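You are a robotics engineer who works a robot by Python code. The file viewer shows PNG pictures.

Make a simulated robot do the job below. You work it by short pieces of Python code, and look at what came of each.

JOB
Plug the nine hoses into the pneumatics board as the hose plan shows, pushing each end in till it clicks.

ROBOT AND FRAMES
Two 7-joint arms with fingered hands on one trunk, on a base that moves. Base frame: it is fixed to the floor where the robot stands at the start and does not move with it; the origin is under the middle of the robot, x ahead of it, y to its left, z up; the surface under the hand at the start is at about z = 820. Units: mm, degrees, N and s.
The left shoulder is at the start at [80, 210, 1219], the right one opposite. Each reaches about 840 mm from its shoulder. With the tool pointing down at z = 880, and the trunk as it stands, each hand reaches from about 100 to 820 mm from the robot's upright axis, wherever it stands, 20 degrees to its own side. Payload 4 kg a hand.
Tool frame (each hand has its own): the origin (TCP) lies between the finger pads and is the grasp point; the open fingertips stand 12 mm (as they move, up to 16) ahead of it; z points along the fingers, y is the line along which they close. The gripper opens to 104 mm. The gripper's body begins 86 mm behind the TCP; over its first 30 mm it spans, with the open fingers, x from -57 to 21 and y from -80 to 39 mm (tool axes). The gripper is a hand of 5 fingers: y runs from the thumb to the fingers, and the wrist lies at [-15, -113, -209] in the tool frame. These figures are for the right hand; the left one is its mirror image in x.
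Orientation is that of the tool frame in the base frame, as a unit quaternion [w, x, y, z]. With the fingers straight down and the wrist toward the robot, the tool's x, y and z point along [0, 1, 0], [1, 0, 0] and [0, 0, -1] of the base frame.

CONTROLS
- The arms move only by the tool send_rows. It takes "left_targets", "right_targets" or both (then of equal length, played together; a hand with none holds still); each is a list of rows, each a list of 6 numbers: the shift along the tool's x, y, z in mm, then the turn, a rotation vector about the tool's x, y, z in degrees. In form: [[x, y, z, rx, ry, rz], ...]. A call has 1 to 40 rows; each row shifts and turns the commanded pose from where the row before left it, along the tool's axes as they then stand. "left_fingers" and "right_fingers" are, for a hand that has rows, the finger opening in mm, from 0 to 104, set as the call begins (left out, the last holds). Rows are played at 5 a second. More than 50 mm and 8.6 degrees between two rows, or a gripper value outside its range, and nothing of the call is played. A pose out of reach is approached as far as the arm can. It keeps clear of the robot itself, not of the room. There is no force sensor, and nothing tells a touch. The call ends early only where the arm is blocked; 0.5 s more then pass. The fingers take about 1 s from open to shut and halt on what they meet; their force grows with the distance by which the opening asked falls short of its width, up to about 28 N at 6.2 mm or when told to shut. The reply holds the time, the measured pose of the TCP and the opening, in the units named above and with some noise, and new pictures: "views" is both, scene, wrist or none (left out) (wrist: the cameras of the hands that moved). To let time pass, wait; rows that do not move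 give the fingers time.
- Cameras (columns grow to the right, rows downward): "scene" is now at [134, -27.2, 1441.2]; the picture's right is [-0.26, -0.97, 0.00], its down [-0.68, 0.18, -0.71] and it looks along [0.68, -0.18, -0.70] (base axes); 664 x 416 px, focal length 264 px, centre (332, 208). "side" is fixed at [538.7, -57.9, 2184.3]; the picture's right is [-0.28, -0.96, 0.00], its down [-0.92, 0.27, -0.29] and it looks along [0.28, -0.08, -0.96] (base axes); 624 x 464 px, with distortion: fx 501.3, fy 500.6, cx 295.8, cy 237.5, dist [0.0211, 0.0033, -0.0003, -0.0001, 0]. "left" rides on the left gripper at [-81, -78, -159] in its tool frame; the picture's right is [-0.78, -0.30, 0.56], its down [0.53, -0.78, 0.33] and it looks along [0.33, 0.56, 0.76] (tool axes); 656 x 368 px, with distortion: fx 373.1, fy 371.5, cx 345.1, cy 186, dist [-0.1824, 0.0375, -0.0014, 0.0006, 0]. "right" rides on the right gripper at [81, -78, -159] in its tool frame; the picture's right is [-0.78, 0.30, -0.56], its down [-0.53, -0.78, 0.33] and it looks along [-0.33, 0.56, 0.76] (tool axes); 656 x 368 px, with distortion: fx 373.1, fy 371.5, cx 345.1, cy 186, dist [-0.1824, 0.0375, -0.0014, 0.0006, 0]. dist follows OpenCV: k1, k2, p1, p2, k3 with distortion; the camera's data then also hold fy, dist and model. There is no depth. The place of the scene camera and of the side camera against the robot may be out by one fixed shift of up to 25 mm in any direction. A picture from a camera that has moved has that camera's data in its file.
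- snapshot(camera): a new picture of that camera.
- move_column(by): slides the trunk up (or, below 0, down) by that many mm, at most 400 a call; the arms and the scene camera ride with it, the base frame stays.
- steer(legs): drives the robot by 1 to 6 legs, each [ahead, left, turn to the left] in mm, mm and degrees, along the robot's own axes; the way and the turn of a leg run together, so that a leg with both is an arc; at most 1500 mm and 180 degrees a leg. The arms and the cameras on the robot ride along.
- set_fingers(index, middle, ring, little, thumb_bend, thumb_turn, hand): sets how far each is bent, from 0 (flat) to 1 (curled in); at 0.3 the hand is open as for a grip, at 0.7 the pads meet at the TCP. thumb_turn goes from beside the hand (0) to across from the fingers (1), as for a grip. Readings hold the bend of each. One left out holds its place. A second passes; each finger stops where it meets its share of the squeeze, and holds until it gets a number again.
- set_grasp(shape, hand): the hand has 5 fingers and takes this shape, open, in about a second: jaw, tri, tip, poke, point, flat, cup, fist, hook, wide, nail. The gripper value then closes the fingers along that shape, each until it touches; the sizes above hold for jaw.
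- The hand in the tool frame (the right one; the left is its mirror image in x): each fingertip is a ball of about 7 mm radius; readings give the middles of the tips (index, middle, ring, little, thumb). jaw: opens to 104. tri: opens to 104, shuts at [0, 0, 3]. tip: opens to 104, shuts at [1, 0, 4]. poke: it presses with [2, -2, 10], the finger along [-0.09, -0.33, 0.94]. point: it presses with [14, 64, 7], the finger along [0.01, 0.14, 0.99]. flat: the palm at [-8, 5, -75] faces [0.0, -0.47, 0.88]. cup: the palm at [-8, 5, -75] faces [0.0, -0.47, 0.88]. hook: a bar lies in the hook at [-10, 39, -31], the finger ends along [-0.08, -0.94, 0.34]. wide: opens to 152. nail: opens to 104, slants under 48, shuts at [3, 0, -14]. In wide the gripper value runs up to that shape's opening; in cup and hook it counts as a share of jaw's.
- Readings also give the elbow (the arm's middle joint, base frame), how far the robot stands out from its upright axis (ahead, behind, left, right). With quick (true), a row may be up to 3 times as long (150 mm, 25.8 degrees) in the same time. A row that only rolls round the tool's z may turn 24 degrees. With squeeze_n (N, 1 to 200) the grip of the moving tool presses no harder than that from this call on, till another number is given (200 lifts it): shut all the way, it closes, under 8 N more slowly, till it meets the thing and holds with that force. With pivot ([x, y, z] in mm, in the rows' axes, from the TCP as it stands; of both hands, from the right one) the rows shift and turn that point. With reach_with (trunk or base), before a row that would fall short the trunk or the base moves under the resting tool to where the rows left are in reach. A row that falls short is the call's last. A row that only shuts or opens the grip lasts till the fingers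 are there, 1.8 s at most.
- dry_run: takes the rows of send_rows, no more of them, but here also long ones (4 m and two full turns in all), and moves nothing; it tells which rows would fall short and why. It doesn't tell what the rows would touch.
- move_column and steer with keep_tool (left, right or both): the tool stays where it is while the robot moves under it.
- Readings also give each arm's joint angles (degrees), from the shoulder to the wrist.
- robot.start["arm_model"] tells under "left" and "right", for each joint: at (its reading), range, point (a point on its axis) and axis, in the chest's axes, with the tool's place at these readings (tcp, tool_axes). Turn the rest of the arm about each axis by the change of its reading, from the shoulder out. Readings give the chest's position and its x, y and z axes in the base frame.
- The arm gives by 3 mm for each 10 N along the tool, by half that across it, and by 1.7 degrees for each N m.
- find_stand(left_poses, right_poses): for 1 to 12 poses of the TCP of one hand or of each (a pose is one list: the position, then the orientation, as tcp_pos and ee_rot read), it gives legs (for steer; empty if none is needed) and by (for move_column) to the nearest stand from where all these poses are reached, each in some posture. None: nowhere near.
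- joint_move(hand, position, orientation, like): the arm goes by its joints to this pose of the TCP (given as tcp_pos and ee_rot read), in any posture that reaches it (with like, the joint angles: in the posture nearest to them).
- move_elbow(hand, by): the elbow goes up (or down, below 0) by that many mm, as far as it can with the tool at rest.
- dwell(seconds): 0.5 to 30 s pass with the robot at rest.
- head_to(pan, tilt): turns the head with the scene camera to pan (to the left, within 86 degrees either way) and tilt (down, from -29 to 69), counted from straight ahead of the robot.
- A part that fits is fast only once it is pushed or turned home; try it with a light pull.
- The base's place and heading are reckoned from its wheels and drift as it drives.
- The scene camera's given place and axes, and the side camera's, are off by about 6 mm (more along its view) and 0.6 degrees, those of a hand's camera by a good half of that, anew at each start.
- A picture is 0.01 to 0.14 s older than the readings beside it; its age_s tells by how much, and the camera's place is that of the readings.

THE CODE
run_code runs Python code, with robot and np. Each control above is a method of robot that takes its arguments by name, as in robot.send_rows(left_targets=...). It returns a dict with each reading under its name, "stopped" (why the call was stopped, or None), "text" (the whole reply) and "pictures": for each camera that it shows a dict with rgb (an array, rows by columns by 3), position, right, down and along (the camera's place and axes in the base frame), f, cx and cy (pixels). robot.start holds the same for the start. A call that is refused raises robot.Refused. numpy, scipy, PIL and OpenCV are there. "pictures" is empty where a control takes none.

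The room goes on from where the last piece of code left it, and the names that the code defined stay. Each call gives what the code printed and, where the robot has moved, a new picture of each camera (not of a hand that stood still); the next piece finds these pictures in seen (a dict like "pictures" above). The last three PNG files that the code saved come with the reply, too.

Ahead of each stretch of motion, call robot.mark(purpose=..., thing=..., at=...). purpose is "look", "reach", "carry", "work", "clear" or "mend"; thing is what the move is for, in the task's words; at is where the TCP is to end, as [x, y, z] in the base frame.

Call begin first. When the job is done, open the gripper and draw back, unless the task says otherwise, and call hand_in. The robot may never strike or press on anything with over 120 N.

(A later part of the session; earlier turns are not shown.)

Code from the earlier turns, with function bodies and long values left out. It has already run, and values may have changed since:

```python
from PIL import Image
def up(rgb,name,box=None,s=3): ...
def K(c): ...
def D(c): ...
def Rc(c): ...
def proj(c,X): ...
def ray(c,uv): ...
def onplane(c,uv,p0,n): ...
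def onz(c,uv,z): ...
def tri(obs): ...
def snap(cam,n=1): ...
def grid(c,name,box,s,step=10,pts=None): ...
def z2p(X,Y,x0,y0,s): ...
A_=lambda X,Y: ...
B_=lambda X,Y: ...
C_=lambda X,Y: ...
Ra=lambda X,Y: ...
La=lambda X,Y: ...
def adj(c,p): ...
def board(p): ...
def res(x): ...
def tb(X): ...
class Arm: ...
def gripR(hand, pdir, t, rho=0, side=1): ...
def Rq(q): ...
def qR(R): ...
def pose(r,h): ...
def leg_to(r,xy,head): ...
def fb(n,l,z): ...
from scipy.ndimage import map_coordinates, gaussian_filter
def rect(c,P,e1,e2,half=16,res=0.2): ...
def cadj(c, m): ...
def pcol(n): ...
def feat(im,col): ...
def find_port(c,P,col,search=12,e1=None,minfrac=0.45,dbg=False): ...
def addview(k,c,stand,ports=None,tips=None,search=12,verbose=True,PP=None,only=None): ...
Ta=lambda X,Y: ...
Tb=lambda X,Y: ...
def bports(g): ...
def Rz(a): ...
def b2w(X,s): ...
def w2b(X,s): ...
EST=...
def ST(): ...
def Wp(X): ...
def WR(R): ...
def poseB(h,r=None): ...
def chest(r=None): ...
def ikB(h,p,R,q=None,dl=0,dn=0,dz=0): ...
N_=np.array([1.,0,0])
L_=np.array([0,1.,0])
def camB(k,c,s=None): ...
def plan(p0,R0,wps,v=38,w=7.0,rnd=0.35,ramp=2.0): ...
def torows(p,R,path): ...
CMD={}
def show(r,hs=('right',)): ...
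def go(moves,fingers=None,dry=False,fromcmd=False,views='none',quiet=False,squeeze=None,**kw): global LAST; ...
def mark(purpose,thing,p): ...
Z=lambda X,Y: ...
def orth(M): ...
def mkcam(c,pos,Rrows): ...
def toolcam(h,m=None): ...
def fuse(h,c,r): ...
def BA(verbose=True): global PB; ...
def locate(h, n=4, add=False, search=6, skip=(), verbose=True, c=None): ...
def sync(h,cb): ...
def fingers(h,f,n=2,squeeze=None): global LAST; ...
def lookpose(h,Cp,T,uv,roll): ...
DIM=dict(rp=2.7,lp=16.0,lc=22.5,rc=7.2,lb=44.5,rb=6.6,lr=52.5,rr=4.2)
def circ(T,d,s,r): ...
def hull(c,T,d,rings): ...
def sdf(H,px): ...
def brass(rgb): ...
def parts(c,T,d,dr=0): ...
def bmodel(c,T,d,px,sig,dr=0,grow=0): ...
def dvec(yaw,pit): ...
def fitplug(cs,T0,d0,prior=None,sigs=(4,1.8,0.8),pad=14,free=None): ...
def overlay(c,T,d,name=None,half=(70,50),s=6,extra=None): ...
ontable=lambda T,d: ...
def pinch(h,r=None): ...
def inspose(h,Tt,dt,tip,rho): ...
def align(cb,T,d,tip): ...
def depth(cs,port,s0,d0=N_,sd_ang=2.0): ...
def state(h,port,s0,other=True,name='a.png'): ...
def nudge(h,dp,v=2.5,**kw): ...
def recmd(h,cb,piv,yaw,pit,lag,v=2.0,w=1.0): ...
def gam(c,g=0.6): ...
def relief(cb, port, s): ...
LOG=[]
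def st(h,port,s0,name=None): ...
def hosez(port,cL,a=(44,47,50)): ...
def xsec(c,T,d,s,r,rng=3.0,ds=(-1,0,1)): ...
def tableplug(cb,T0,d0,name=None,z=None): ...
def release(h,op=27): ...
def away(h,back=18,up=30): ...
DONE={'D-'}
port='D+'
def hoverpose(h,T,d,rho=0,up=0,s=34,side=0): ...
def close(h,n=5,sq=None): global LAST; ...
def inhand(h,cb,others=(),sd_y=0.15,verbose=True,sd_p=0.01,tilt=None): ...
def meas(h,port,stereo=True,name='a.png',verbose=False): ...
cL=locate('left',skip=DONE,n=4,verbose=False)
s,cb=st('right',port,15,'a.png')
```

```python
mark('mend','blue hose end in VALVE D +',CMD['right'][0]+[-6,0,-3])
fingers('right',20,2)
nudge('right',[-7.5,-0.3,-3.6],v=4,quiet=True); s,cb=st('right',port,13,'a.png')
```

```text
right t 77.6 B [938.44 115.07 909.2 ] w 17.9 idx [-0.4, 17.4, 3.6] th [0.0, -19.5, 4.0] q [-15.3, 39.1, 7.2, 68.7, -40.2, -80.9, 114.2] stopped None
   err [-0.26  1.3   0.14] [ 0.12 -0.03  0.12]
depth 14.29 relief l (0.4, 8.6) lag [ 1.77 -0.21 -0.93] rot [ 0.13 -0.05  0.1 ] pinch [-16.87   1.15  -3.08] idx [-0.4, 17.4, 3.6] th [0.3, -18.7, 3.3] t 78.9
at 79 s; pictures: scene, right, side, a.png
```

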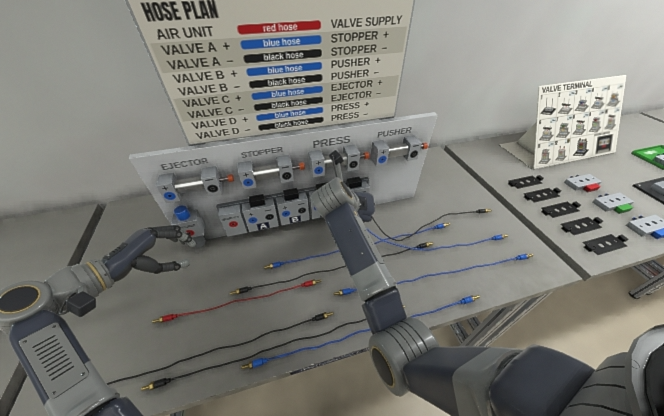

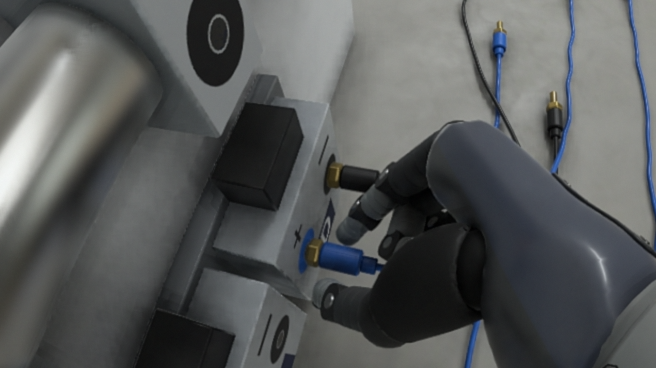

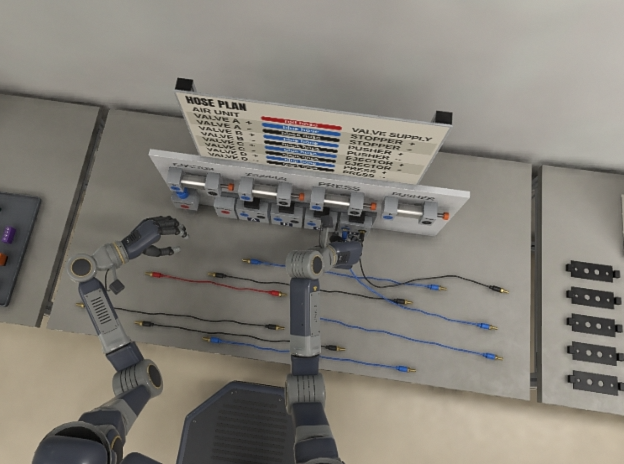

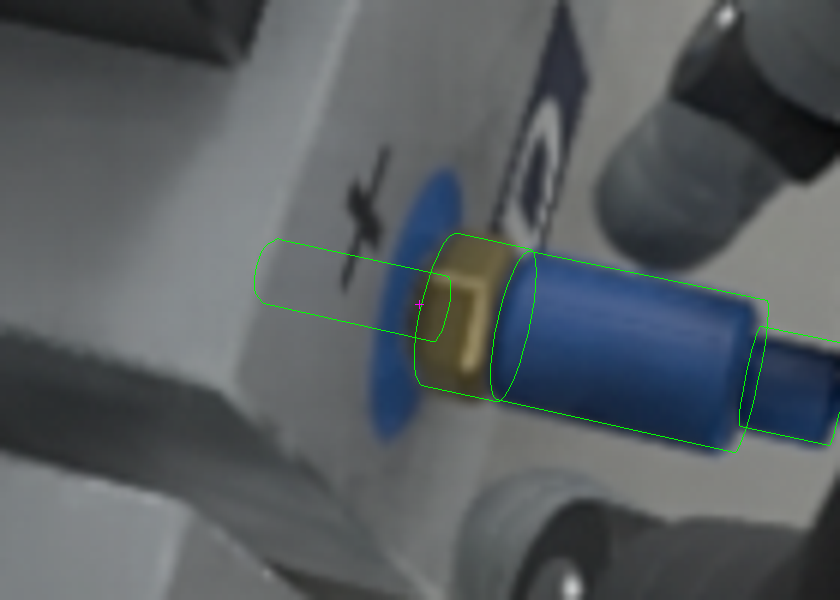

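```python
cb=locate('right'); print(cb['p']+cb['R']@pinch('right')[0]-PB[port], cb['p']-CMD['right'][0], poseB('right')[0]-CMD['right'][0])
mark('work','push blue hose end into VALVE D +',CMD['right'][0]+[7,0,1])
p,R=CMD['right']; q=p+[-1,-0.4,1.0]
LAST=robot.send_rows(right_targets=torows(p,R,[(q,R)]*5),right_fingers=0,squeeze_n=20,views='none'); CMD['right']=(q,R)
s,cb=st('right',port,14)
nudge('right',[8,0.8,0.5],v=2.5,quiet=True); s,cb=st('right',port,15.5,'a.png')
```

```text
right ports ['P-', 'C-', 'D+', 'D-'] corr [ 0.15 -0.6  -0.24  0.02  0.03 -0.04] rms 0.23
[-16.87   1.15  -3.08] [ 1.76 -0.21 -0.93] [ 1.55 -0.18 -1.76]
depth 14.48 relief l (-0.5, 8.4) lag [ 1.9  -0.22 -0.52] rot [ 0.09 -0.06  0.08] pinch [-17.89   0.34  -1.4 ] idx [1.0, 11.2, 3.6] th [-0.9, -11.8, 2.6] t 80.4
depth 15.25 relief l (-1.3, 8.4) lag [-3.5  -1.39 -0.95] rot [ 0.07  0.37 -0.13] pinch [-15.77  -0.24  -1.54] idx [1.0, 11.2, 3.6] th [-1.8, -11.3, 2.3] t 81.8
at 82 s; pictures: scene, right, side, a.png
```

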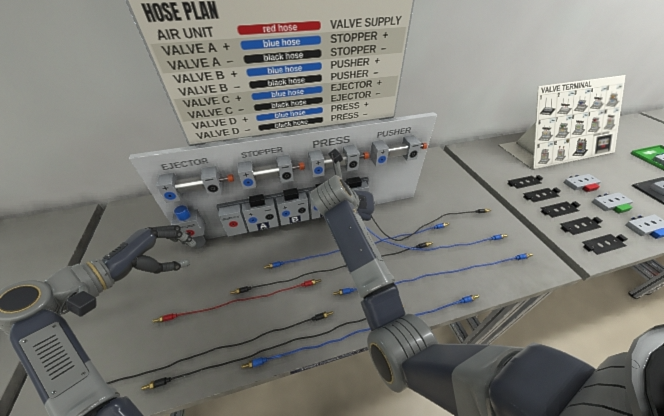

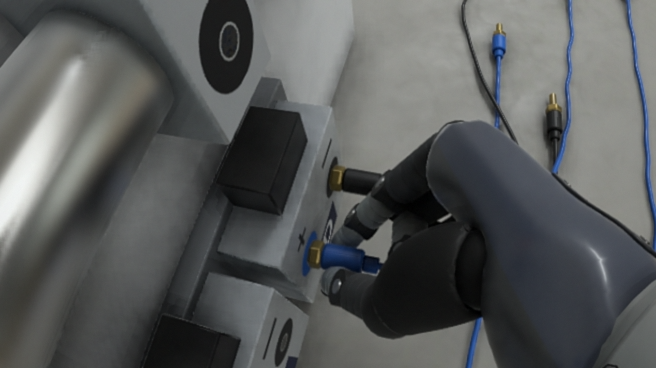

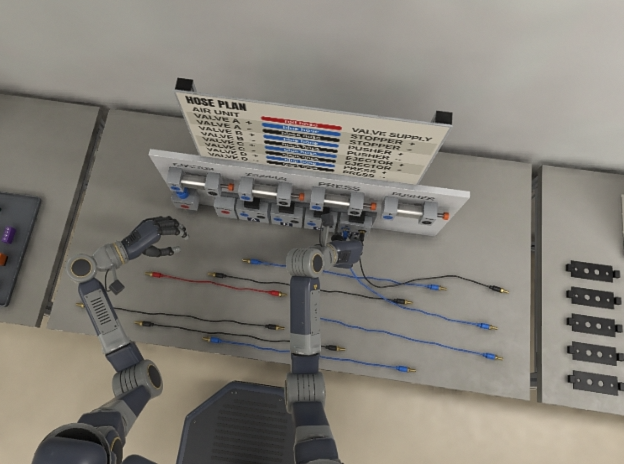

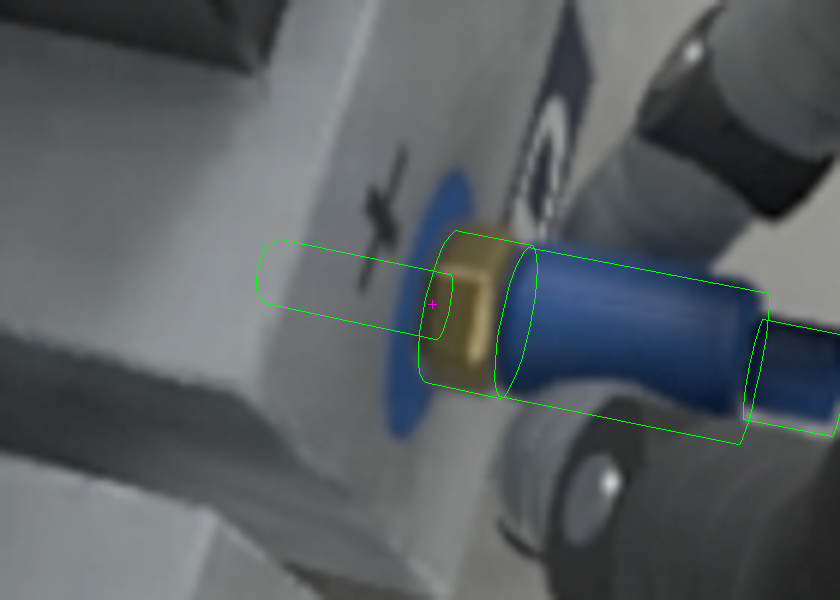

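```python
def rear(cb,port,s,lat=0):
    # distance of the relief's rear face and the body's rear shoulder from the port face, by colour edges
    out=[]
    for off,a0 in ((3.2,51.2),(5.5,43.6)):
        xs=np.arange(-4,4.01,0.1); vals=[]
        for sg in (-1,):
            X=PB[port]+np.c_[s-a0+xs,np.full(len(xs),lat+sg*off*(1 if cb['position'][1]>PB[port][1] else -1)),np.zeros(len(xs))]; uv=proj(cb,X)
            pr=np.stack([map_coordinates(cb['rgb'][...,j].astype(np.float32),[uv[:,1],uv[:,0]],order=1) for j in range(3)],1)
            g=np.linalg.norm(np.gradient(gaussian_filter(pr,(2.5,0)),axis=0),axis=1); out.append(round(float(s+xs[g.argmax()]),1))
    return out
print(rear(cb,port,15.3,-1.3),rear(LOG[11][0],'D-',16,0),LOG[11][1])
nudge('right',[3,1.3,0.5],v=2,quiet=True); s,cb=st('right',port,15.5,'a.png'); print(rear(cb,port,s,-0.5))
cb=locate('right',n=8); grid(gam(cb,0.7),'b.png',(280,150,400,290),8,pts=proj(cb,[PB[q]+[-k,0,0] for k in (0,6.8,27.6,35.3) for q in ('D+','D-')]))
```

```text
[15.5, 15.9] [15.6, 16.1] 16.00986569832007
depth 15.40 relief l (-0.75, 8.4) lag [-5.98 -2.23 -1.4 ] rot [ 0.03  0.52 -0.33] pinch [-15.25   0.21  -1.49] idx [1.0, 11.2, 3.6] th [-1.8, -11.3, 2.3] t 82.7
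[15.6, 15.9]
right ports ['P-', 'C-', 'D+', 'D-'] corr [ 0.61 -0.41  0.26  0.05  0.07 -0.09] rms 0.34
at 83 s; pictures: scene, side, a.png, b.png
```

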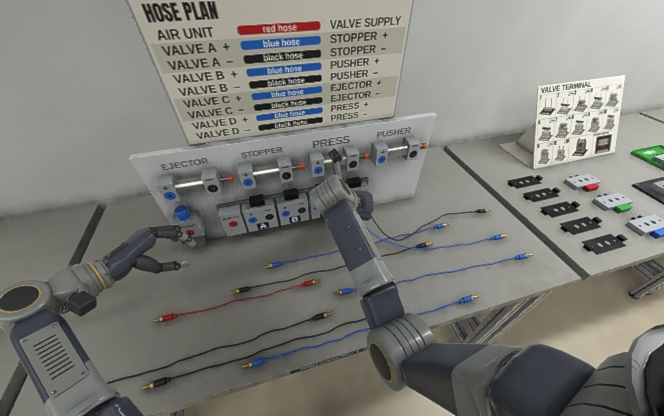

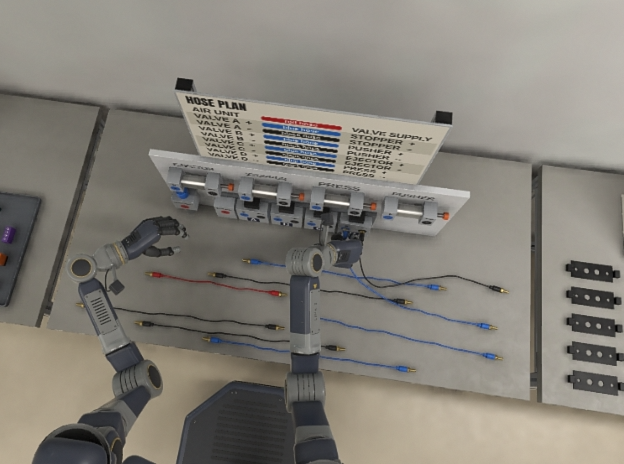

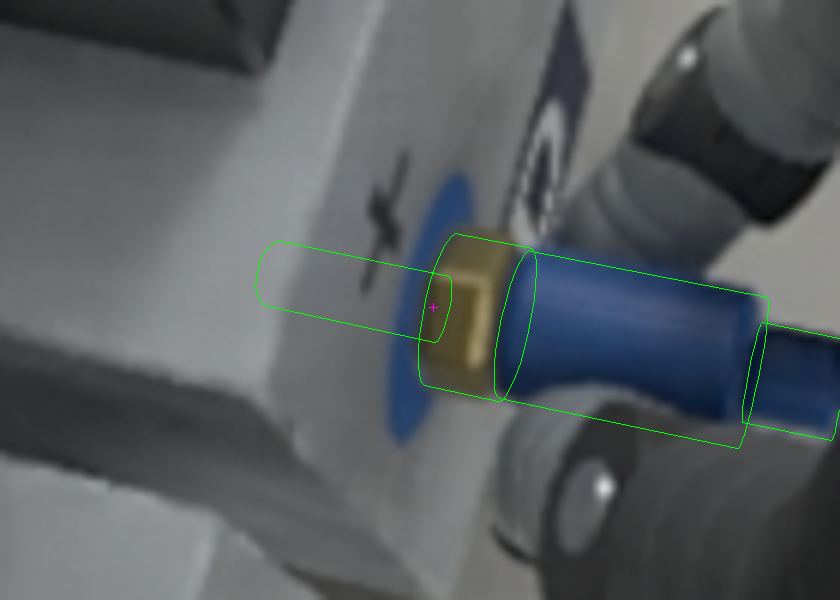

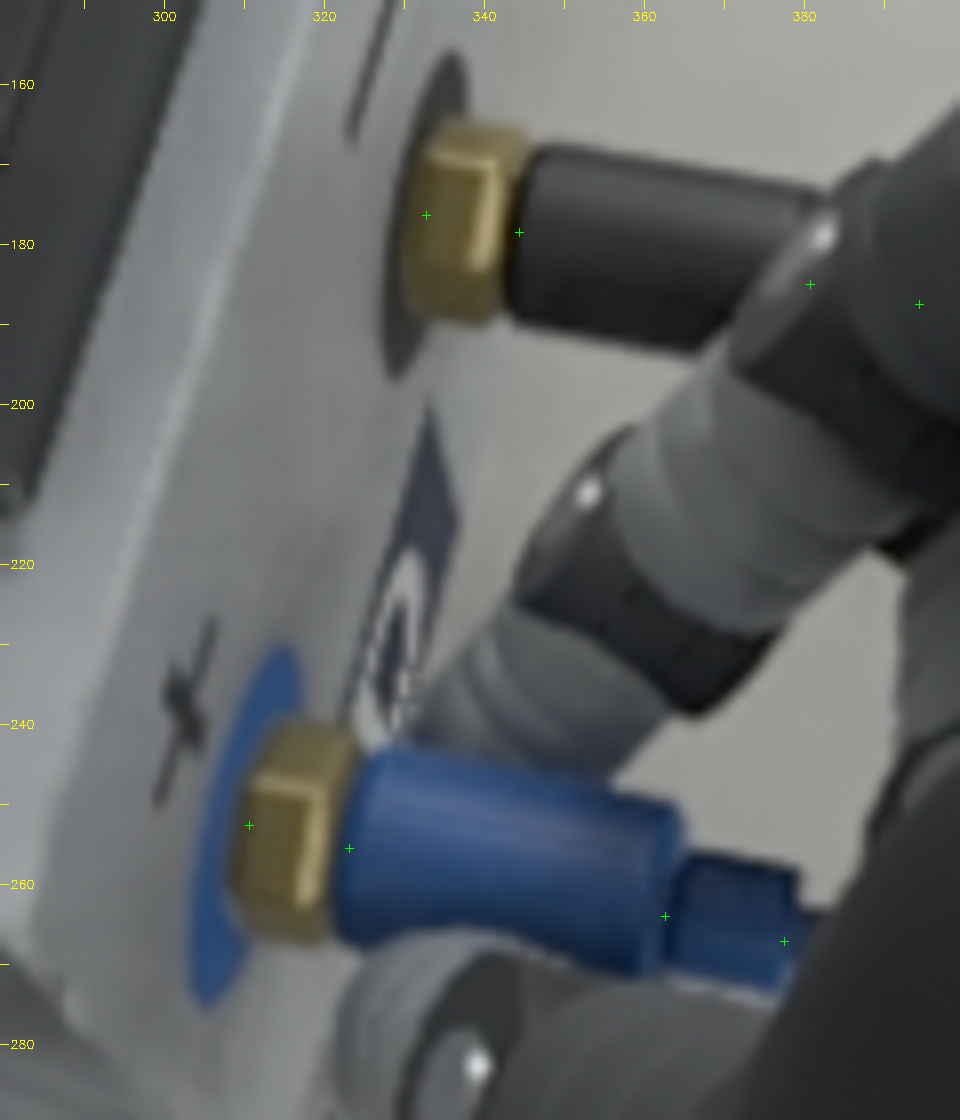

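```python
def pulltest(h,port,cb,what):
    lag=cb['p']-CMD[h][0]; dp=lag*[1,0.8,0.8]+[-4.0,0,0]
    mark('work','light pull on '+what,CMD[h][0]+dp)
    nudge(h,dp,v=4,quiet=True); s,cb=st(h,port,15.6); rr=rear(cb,port,15.8); print('  after pull, rear',rr); return s,cb,rr
def letgo(h,what,op=25):
    p,R=CMD[h]; mark('clear',what,p+[-18,0,30]); go({h:[(p+[2,0,0],R)]},fromcmd=True,v=1.0,fingers={h:op},quiet=True)
s,cb,rr=pulltest('right',port,cb,'blue hose end in VALVE D +')
assert s>14.8
DONE=set(); SEATED={'D-','D+'}
letgo('right','blue hose end in VALVE D +')
T0=np.array([844.6,381.8,EST['zt']]); d0=L_.copy()
ph,Rh=hoverpose('right',T0,d0,up=46,side=15)
mark('reach','left end of the far blue hose',ph)
go({'right':[away('right'),(ph+[0,-25,45],Rh),(ph,Rh)]},fromcmd=True,v=34,w=7.5)
cb=locate('right',add=True)
T,d,info=tableplug(cb,T0,d0); print(T,d,info); overlay(cb,T,d,'a.png')
```

```text
depth 15.46 relief l (-0.5, 8.4) lag [ 2.54 -0.37 -0.49] rot [0.07 0.06 0.01] pinch [-15.83   0.2   -1.6 ] idx [1.0, 11.2, 3.6] th [-0.3, -11.2, 3.2] t 83.7
  after pull, rear [15.5, 15.9]
right t 89.6 B [832.31 345.62 877.1 ] w 27.0 idx [-0.3, 20.1, 3.9] th [0.1, -20.4, 2.5] q [-10.7, 20.3, -2.6, 84.8, 25.6, -58.1, 23.8] stopped None
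   err [ 2.21 -0.02  0.15] [ 0.04 -0.21 -0.14]
right ports ['AIR', 'SUP', 'A+', 'A-', 'B+', 'B-', 'C+'] corr [-0.19  0.09  0.05 -0.01 -0.04 -0.02] rms 0.15
[844.43 382.71 828.06] [-0.01  1.   -0.  ] {'rms': 0.081, 'nuis': array([-0.12, -0.16])}
at 90 s; pictures: scene, right, side, a.png
```

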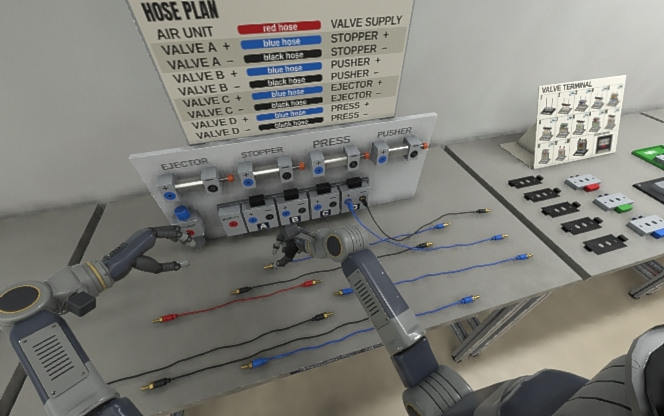

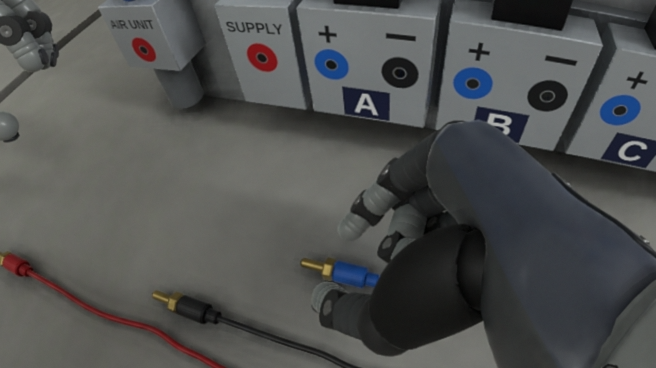

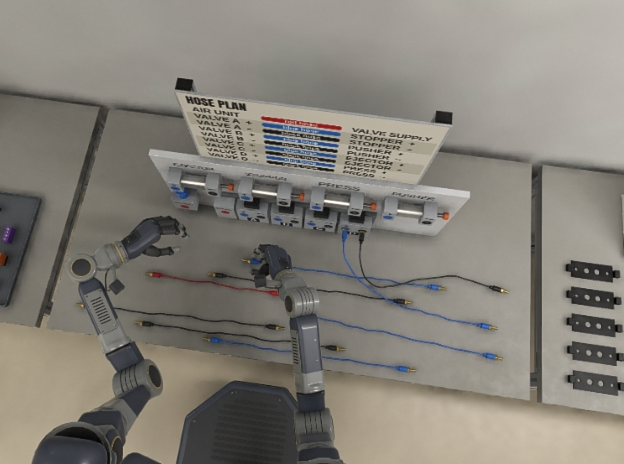

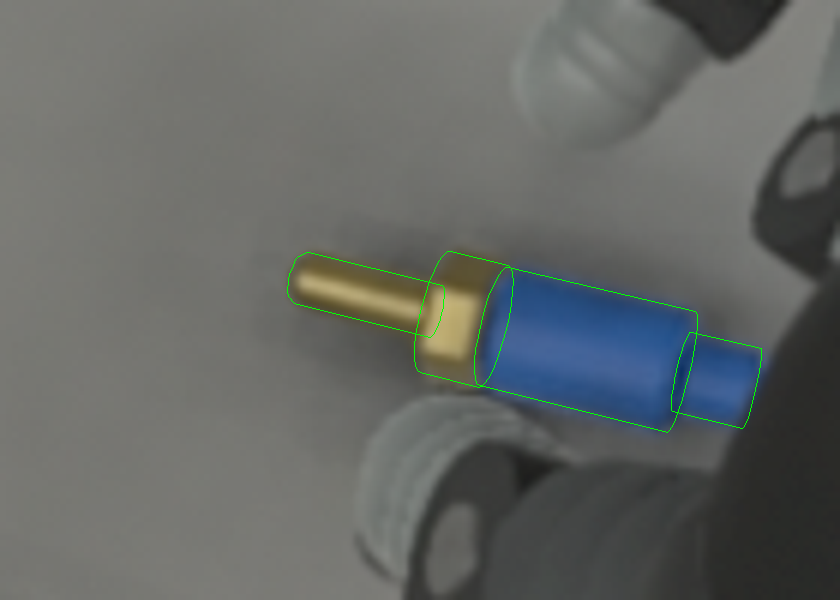

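```python
YOFF={'right':0.5,'left':0.5}; TIN={'right':39.0,'left':39.0}
def inhand(h,cb,others=(),sd_y=0.15,verbose=True,sd_p=0.01,tilt=None):
    m,a,w=pinch(h); R,p=cb['R'],cb['p']; A=R@a; M=p+R@m; sg=1 if h=='right' else -1; tl=np.radians(TIN[h] if tilt is None else tilt)
    d0=R@np.array([sg*np.cos(tl),0,np.sin(tl)]); U=-sg*np.cross(d0,R[:,1]); T0=M+33*d0; yo=YOFF[h]
    def prior0(T,d):
        return np.array([((T-33*d-M)@A-yo)/sd_y,d@A/0.04,(T-33*d-M)@U/1.5,d@U/0.01])
    T,d,info=fitplug([cb],T0,d0,prior0)
    if info['rms']>0.17: raise RuntimeError('plug not seen in hand')
    pts=[]
    for s in (46,48.5):
        o,e,q=xsec(cb,T,d,s,DIM['rr']); 
        if q>0.4: pts.append((s,T-s*d+o*e,e,0.03))
    for c in others:
        for s,r in ((55,1.7),(58,1.7)):
            o,e,q=xsec(c,T,d,s,r,rng=3)
            if q>0.4: pts.append((s,T-s*d+o*e,e,0.2))
    def prior(T,d):
        r=[((T-33*d-M)@A-yo)/sd_y,d@U/sd_p*3]
        return np.array(r+[(T-s*d-X)@e/sd for s,X,e,sd in pts])
    T,d,info=fitplug([cb]+list(others),T,d,prior,sigs=(1.5,0.8))
    Tt,dt=R.T@(T-p),R.T@d
    if verbose: print('  inhand tip',Tt,'tilt',round(np.degrees(np.arctan2(dt[2],sg*dt[0])),1),'yaw',round(np.degrees(np.arcsin(dt[1])),1),'s',round((T-M)@d,1),'e',round(sg*(T-M)@np.cross(d,A),2),'y',round((T-33*d-M)@A,2),'w',round(w,1),len(pts),info)
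    return T,d,Tt,dt
def meas(h,port,stereo=True,name='a.png',verbose=False):
    o='left' if h=='right' else 'right'
    cb=locate(h,verbose=verbose)
    T,d,Tt,dt=inhand(h,cb,verbose=not stereo); print('mono  ',T-PB[port],np.degrees(d[1:]).round(1),list(cb['obs']))
    ims=[]
    if stereo:
        co=locate(o,n=6,verbose=verbose)
        T,d,Tt,dt=inhand(h,cb,[co],sd_y=0.2,sd_p=0.04); print('stereo',T-PB[port],np.degrees(d[1:]).round(1))
        ims=[overlay(co,T,d,half=(30,25),s=12,extra=[PB[port]])]
    if name: Image.fromarray(np.hstack([overlay(cb,T,d,extra=[PB[port]])]+ims)).save(name)
    return cb,T,d
def pick(h,cb,T,d,what,op=None,s=35,shift=0,rho=0):
    Pg,Rg=hoverpose(h,T,d,up=-0.8,s=s,side=shift,rho=rho)
    sync(h,cb); mark('reach',what,Pg)
    go({h:[(Pg+[0,0,16],Rg),(Pg,Rg)]},fromcmd=True,v=16,quiet=True,fingers={h:op} if op else None)
    cb0=locate(h,verbose=False,n=2); T0,d0,info=tableplug(cb0,T,d); off=cb0['p']+cb0['R']@pinch(h)[0]-(T0-s*d0); print('pinch-axis',off,info)
    if off[2]>4 or np.linalg.norm(off[:2])>5: overlay(cb0,T0,d0,'a.png'); raise RuntimeError('not down on the plug')
    close(h,5,8)
    cb=locate(h,verbose=False,n=3); T1,d1_,Tt,dt=inhand(h,cb,tilt=40)
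    if not 22<pinch(h)[2]<27: overlay(cb,T1,d1_,'a.png'); raise RuntimeError('odd grip')
    return (T1-cb['p']-cb['R']@pinch(h)[0])@d1_
def standoff(h,port,s,rho,gap=7):
    sg=1 if h=='right' else -1; tl=np.radians(TIN[h]); dt=np.array([sg*np.cos(tl),-0.033,np.sin(tl)]); dt/=np.linalg.norm(dt)
    Tt=np.array([sg*0.7,-0.4,3.8])+(s+0.5)*dt+2.8*np.array([-sg*np.sin(tl),0,np.cos(tl)])
    return inspose(h,Tt,dt,PB[port]-gap*N_,rho)
port='C+'; what='far blue hose end to VALVE C +'
sg_=pick('right',cb,T,d,'left end of the far blue hose')
ps,Rs=standoff('right',port,sg_,10)
p,R=CMD['right']; mark('carry',what,ps)
go({'right':[(p+[0,0,30],R),(ps+[-40,25,4],Rs),(ps+[-12,0,0],Rs),(ps,Rs)]},fromcmd=True,v=26,w=7,ramp=3,quiet=True)
cR,T,d=meas('right',port)
```

```text
pinch-axis [0.45 0.67 2.05] {'rms': 0.083, 'nuis': array([-0.11, -0.19])}
closed w 18.0 [1.7, 11.7, 2.5] [0.6, -13.3, 2.6] gap 25.0 t 92.8
  inhand tip [25.14  0.15 28.15] tilt 40.2 yaw 0.6 s 34.9 e 4.09 y 0.54 w 25.0 2 {'rms': 0.087, 'nuis': array([-0.07, -0.11])}
mono   [-8.72 -3.21 -1.38] [-1.5 -0.8] ['P+', 'B-', 'C+', 'C-', 'D+', 'D-']
  inhand tip [25.19  0.01 27.82] tilt 38.8 yaw -0.7 s 34.8 e 3.33 y 0.65 w 24.3 4 {'rms': 0.078, 'nuis': array([-0.16, -0.15, -0.26, -0.82])}
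stereo [-8.67 -3.19 -1.26] [-1.4 -0.3]
at 97 s; pictures: scene, right, side, a.png
```

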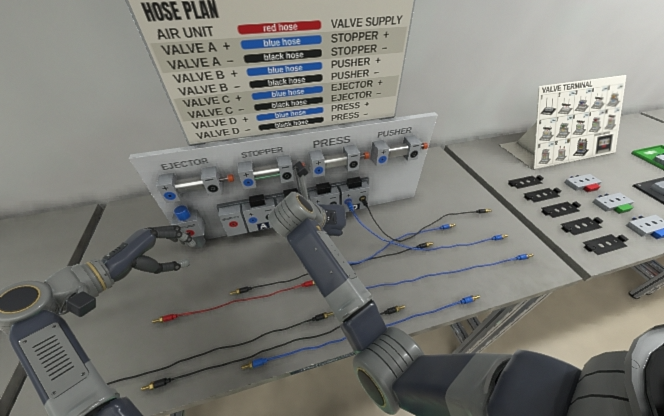

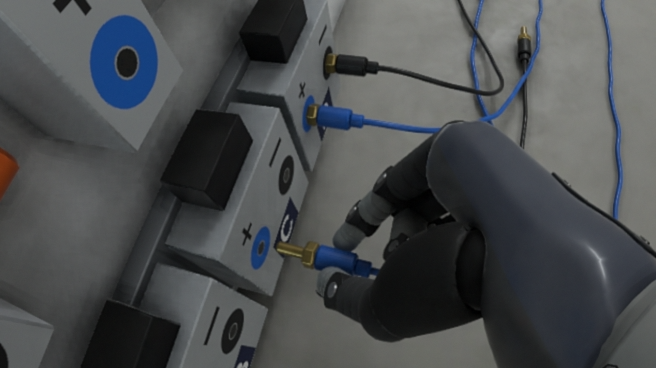

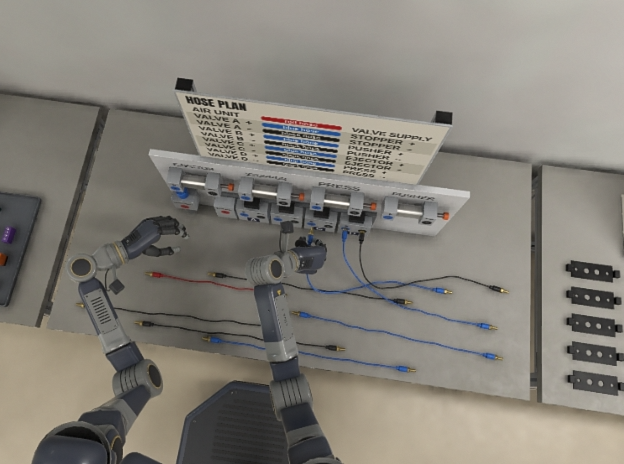

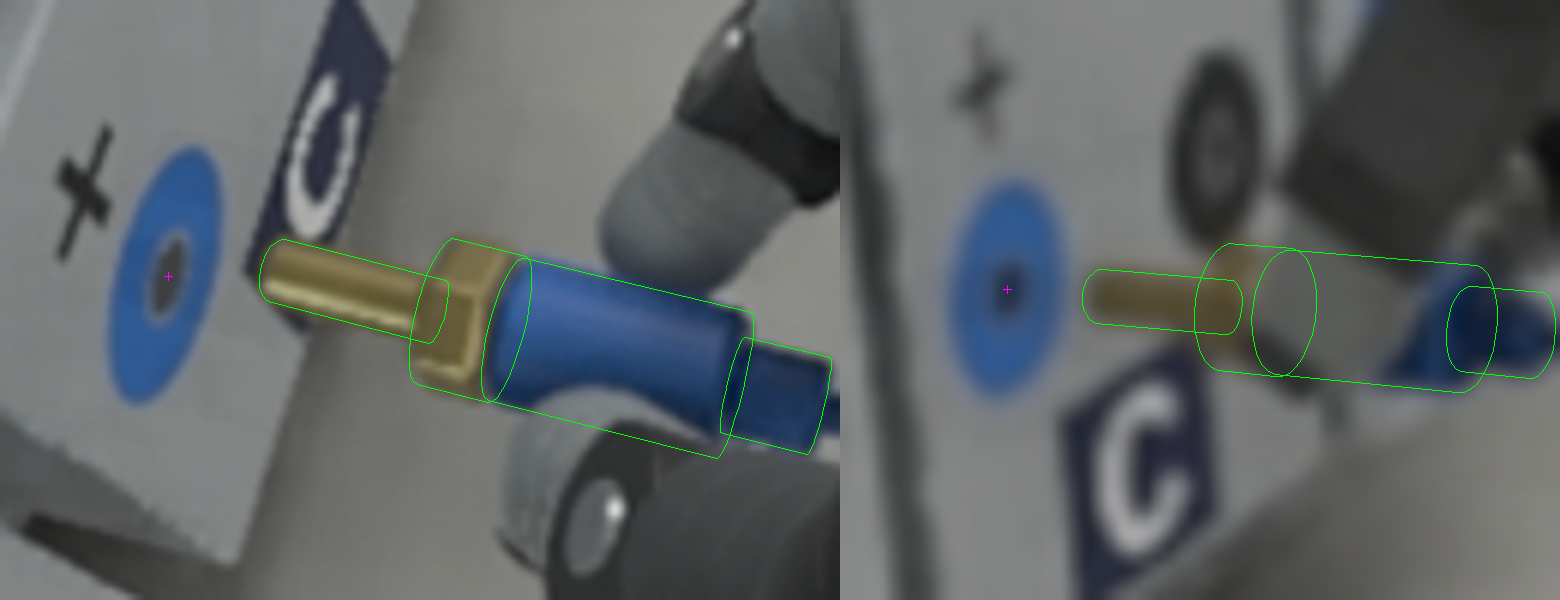

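```python
def enter(h,port,cb,T,d,what,stereo=True):
    p2,R2=align(cb,T,d,PB[port]-2.5*N_); sync(h,cb); mark('work','push '+what,p2+18.5*N_)
    e=T-PB[port]
    if np.linalg.norm(e[1:])>1.0 or np.degrees(np.linalg.norm(d[1:]))>1.5 :
        go({h:[(p2,R2)]},fromcmd=True,v=4,w=2.5,quiet=True)
        cb,T,d=meas(h,port,stereo); e=T-PB[port]
        if np.linalg.norm(e[1:])>2.5: raise RuntimeError('still off')
    pa,Ra_=align(cb,T,d,PB[port]-1.0*N_); sync(h,cb)
    pb=pa+[12.0,0,-0.2]
    path=[(cb['p']+(pa-cb['p'])*[0.4,1,1],Ra_),(pa,Ra_)]+[(pa+(pb-pa)*k/5,Ra_) for k in range(1,6)]
    global LAST
    LAST=robot.send_rows(views='none',**{h+'_targets':torows(cb['p'],cb['R'],path)}); CMD[h]=(pb,Ra_)
    s,cb=st(h,port,9.5,'a.png'); return s,cb
s,cb=enter('right',port,cR,T,d,what)
cL=locate('left',n=4,verbose=False); print(hosez(port,cL,(56-s,59-s,62-s)))
```

```text
mono   [-3.49 -0.47  0.63] [-1.4 -0.9] ['P+', 'B-', 'C+', 'C-', 'D+', 'D-']
  inhand tip [25.01  0.58 27.48] tilt 41.1 yaw 1.3 s 33.7 e 2.3 y 0.62 w 25.5 4 {'rms': 0.112, 'nuis': array([-0.03, -0.23, -0.33, -1.12])}
stereo [-3.56 -0.65 -0.12] [-1.8 -2.5]
depth 3.82 relief l (1.25, 5.5) lag [-0.18  1.01  1.1 ] rot [ 0.23 -0.14  0.3 ] pinch [-22.8   -0.71   4.01] idx [1.8, 11.0, 4.1] th [1.9, -9.0, 1.6] t 100.1
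[0.6 2.5 4. ]
at 100 s; pictures: scene, right, side, a.png
```

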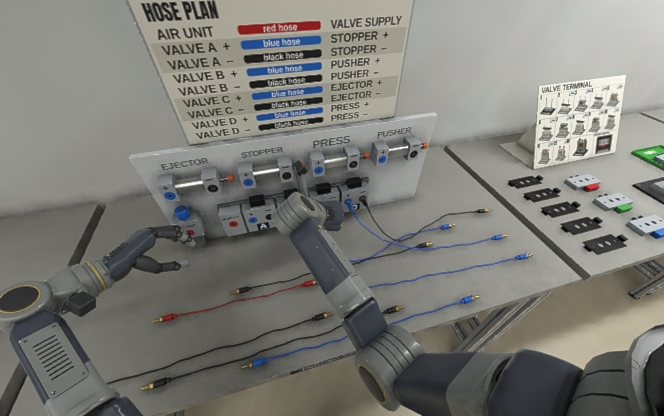

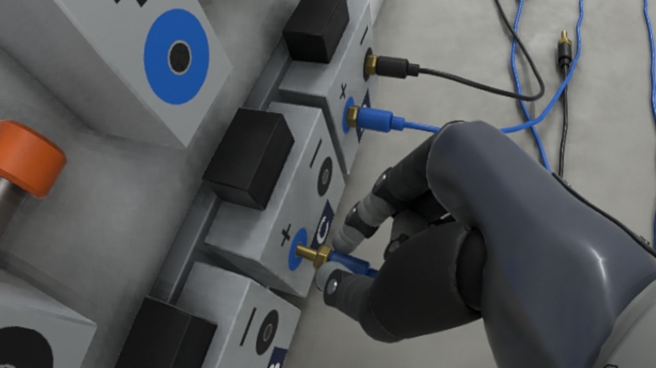

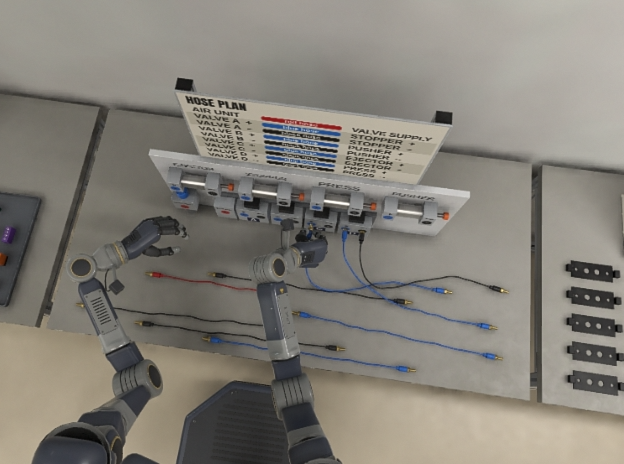

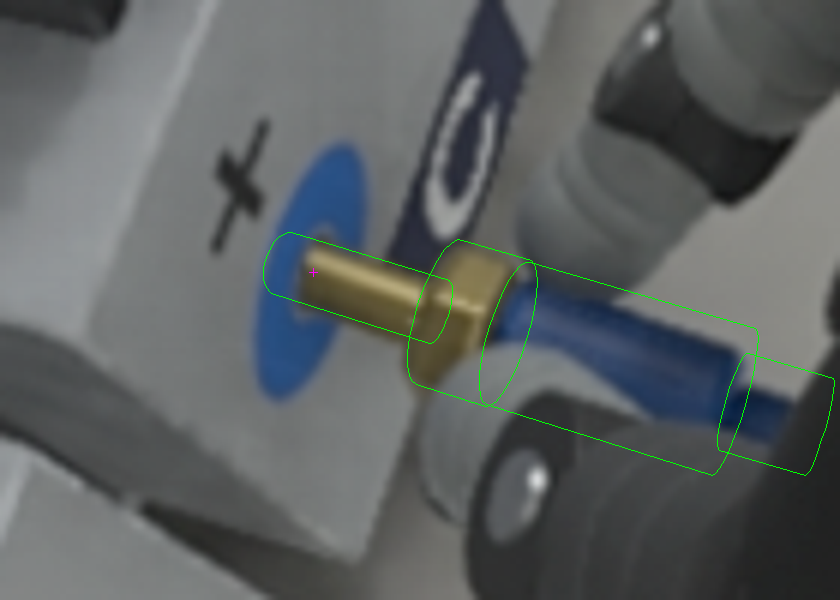

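```python
cR=locate('right',n=10); cL=locate('left',n=10)
grid(gam(cR,0.7),'b.png',(270,215,395,300),10,pts=proj(cR,[PB[port]+[-k,0,0] for k in (0,10,20,30,40,50)]))
uv=proj(cL,PB[port])[0].astype(int); print(uv)
grid(gam(cL,0.7),'c.png',(uv[0]-20,uv[1]-25,uv[0]+70,uv[1]+40),13,pts=proj(cL,[PB[port]+[-k,0,0] for k in (0,10,20,30,40,50)]))
print(LAST['right_gripper_width'],LAST['right_bend'])
```

```text
right ports ['P+', 'B-', 'C+', 'C-', 'D+', 'D-'] corr [-0.92 -0.18  0.69  0.06  0.05 -0.01] rms 0.34
left ports ['E+', 'E-', 'S+', 'S-', 'P+', 'P-', 'U+', 'SUP', 'A+', 'A-', 'B+', 'B-', 'C+'] corr [ 0.97 -0.62 -0.26  0.11  0.01 -0.11] rms 0.44
[493 132]
11.6 [0.67, 0.99, 1.0, 1.0, 0.65, 1.0]
at 100 s; pictures: b.png, c.png
```

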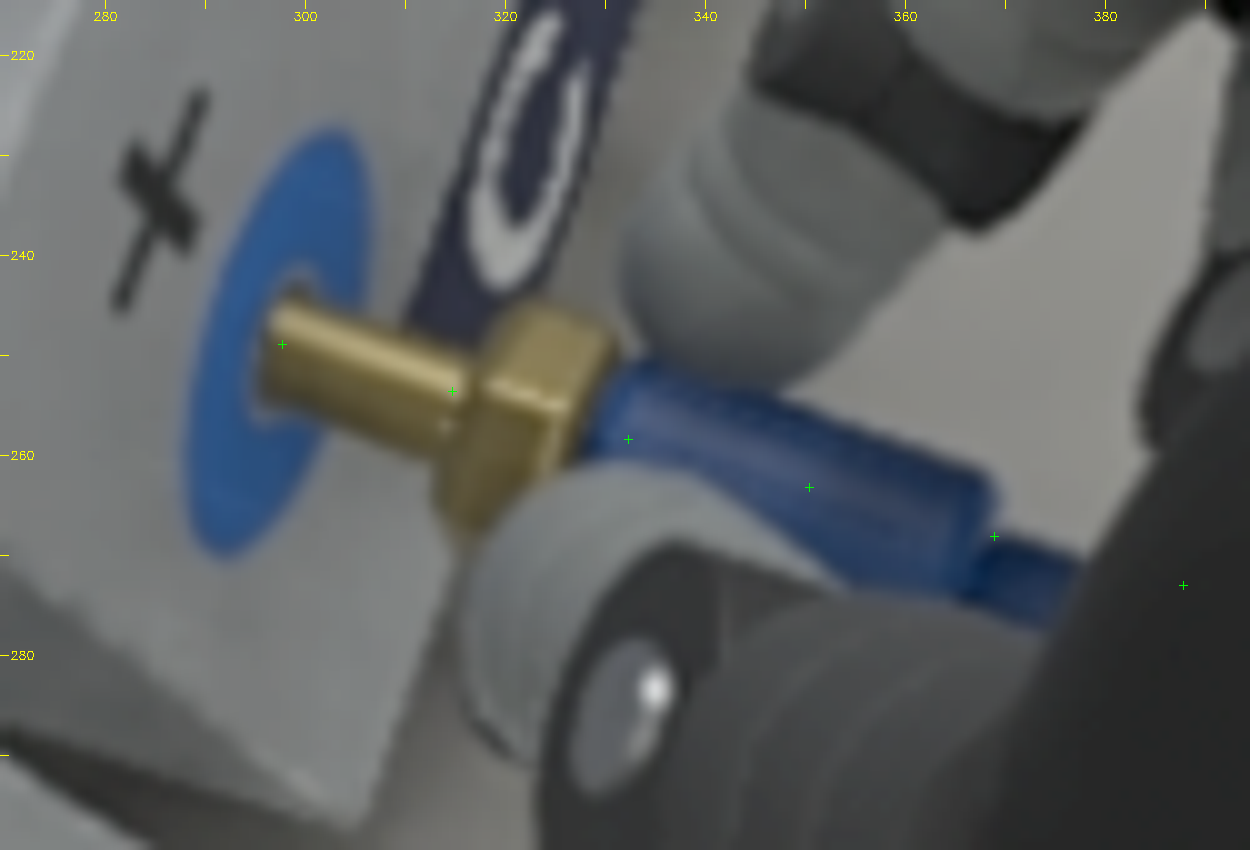

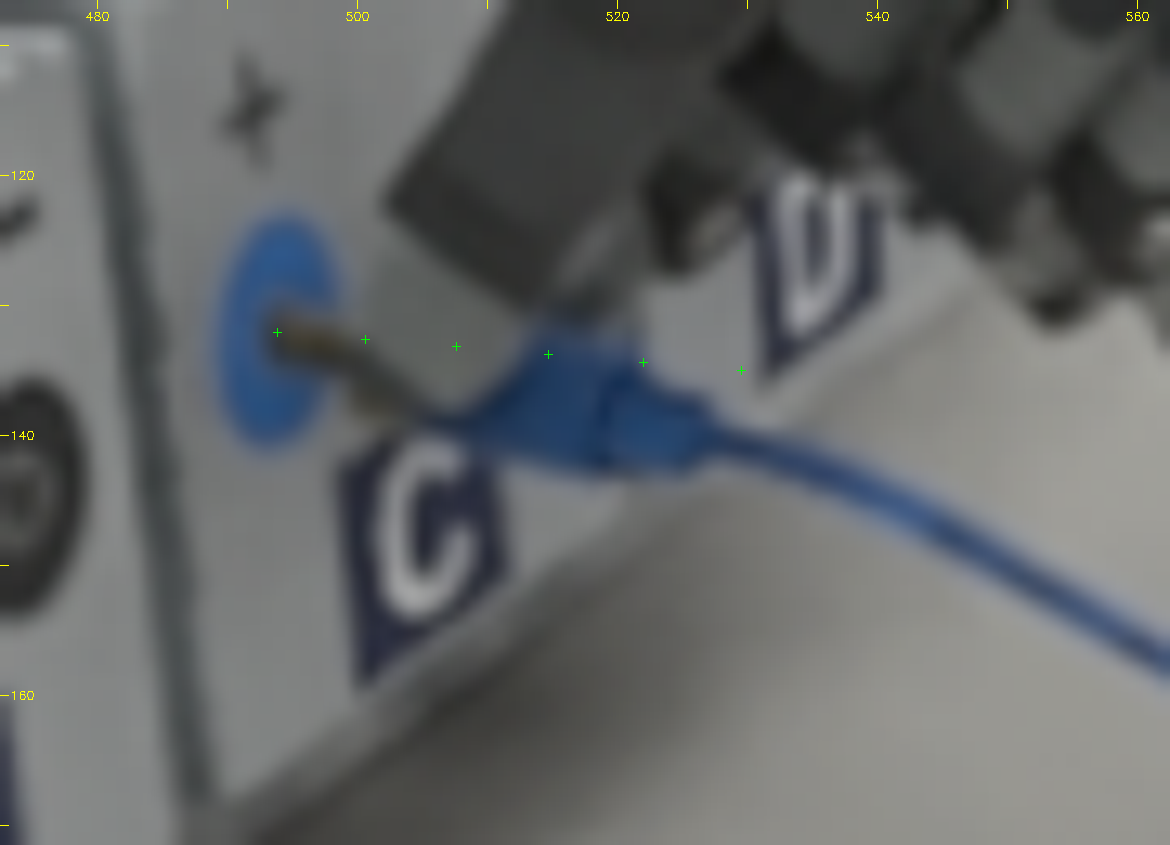

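```python
Xr,e=tri([(cR,z2p(955,590,270,215,10)),(cL,z2p(600,412,uv[0]-20,uv[1]-25,13))]); print(Xr-PB[port],e)
mark('mend','blue hose end in VALVE C +',CMD['right'][0]+[-6,1,-7])
fingers('right',24,2)
cR=locate('right',n=6); cL=locate('left',n=6)
grid(gam(cR,0.7),'b.png',(270,215,395,300),8,pts=proj(cR,[PB[port]+[-k,0,0] for k in (0,10,20,30,40,50)]))
grid(gam(cL,0.7),'c.png',(uv[0]-20,uv[1]-25,uv[0]+70,uv[1]+40),10,pts=proj(cL,[PB[port]+[-k,0,0] for k in (0,10,20,30,40,50)]))
```

```text
[-37.45   2.72  -4.25] [array([-1.5,  0.3]), array([ 0.7, -0. ])]
right t 101.6 B [926.53 206.42 908.2 ] w 26.2 idx [0.2, 18.9, 4.0] th [-1.2, -19.8, 2.3] q [-25.5, 38.1, 5.9, 68.6, -43.2, -82.1, 123.1] stopped None
   err [ 0.47  2.29 -0.8 ] [ 0.27 -0.14  0.29]
right ports ['P+', 'B-', 'C+', 'C-', 'D+', 'D-'] corr [-0.26 -0.78  0.85  0.03  0.06 -0.07] rms 0.35
left ports ['E+', 'E-', 'S+', 'S-', 'P+', 'P-', 'U+', 'SUP', 'A+', 'A-', 'B+', 'B-', 'C+'] corr [ 1.12 -0.65 -0.04  0.04 -0.03 -0.03] rms 0.47
at 102 s; pictures: scene, right, side, b.png, c.png
```

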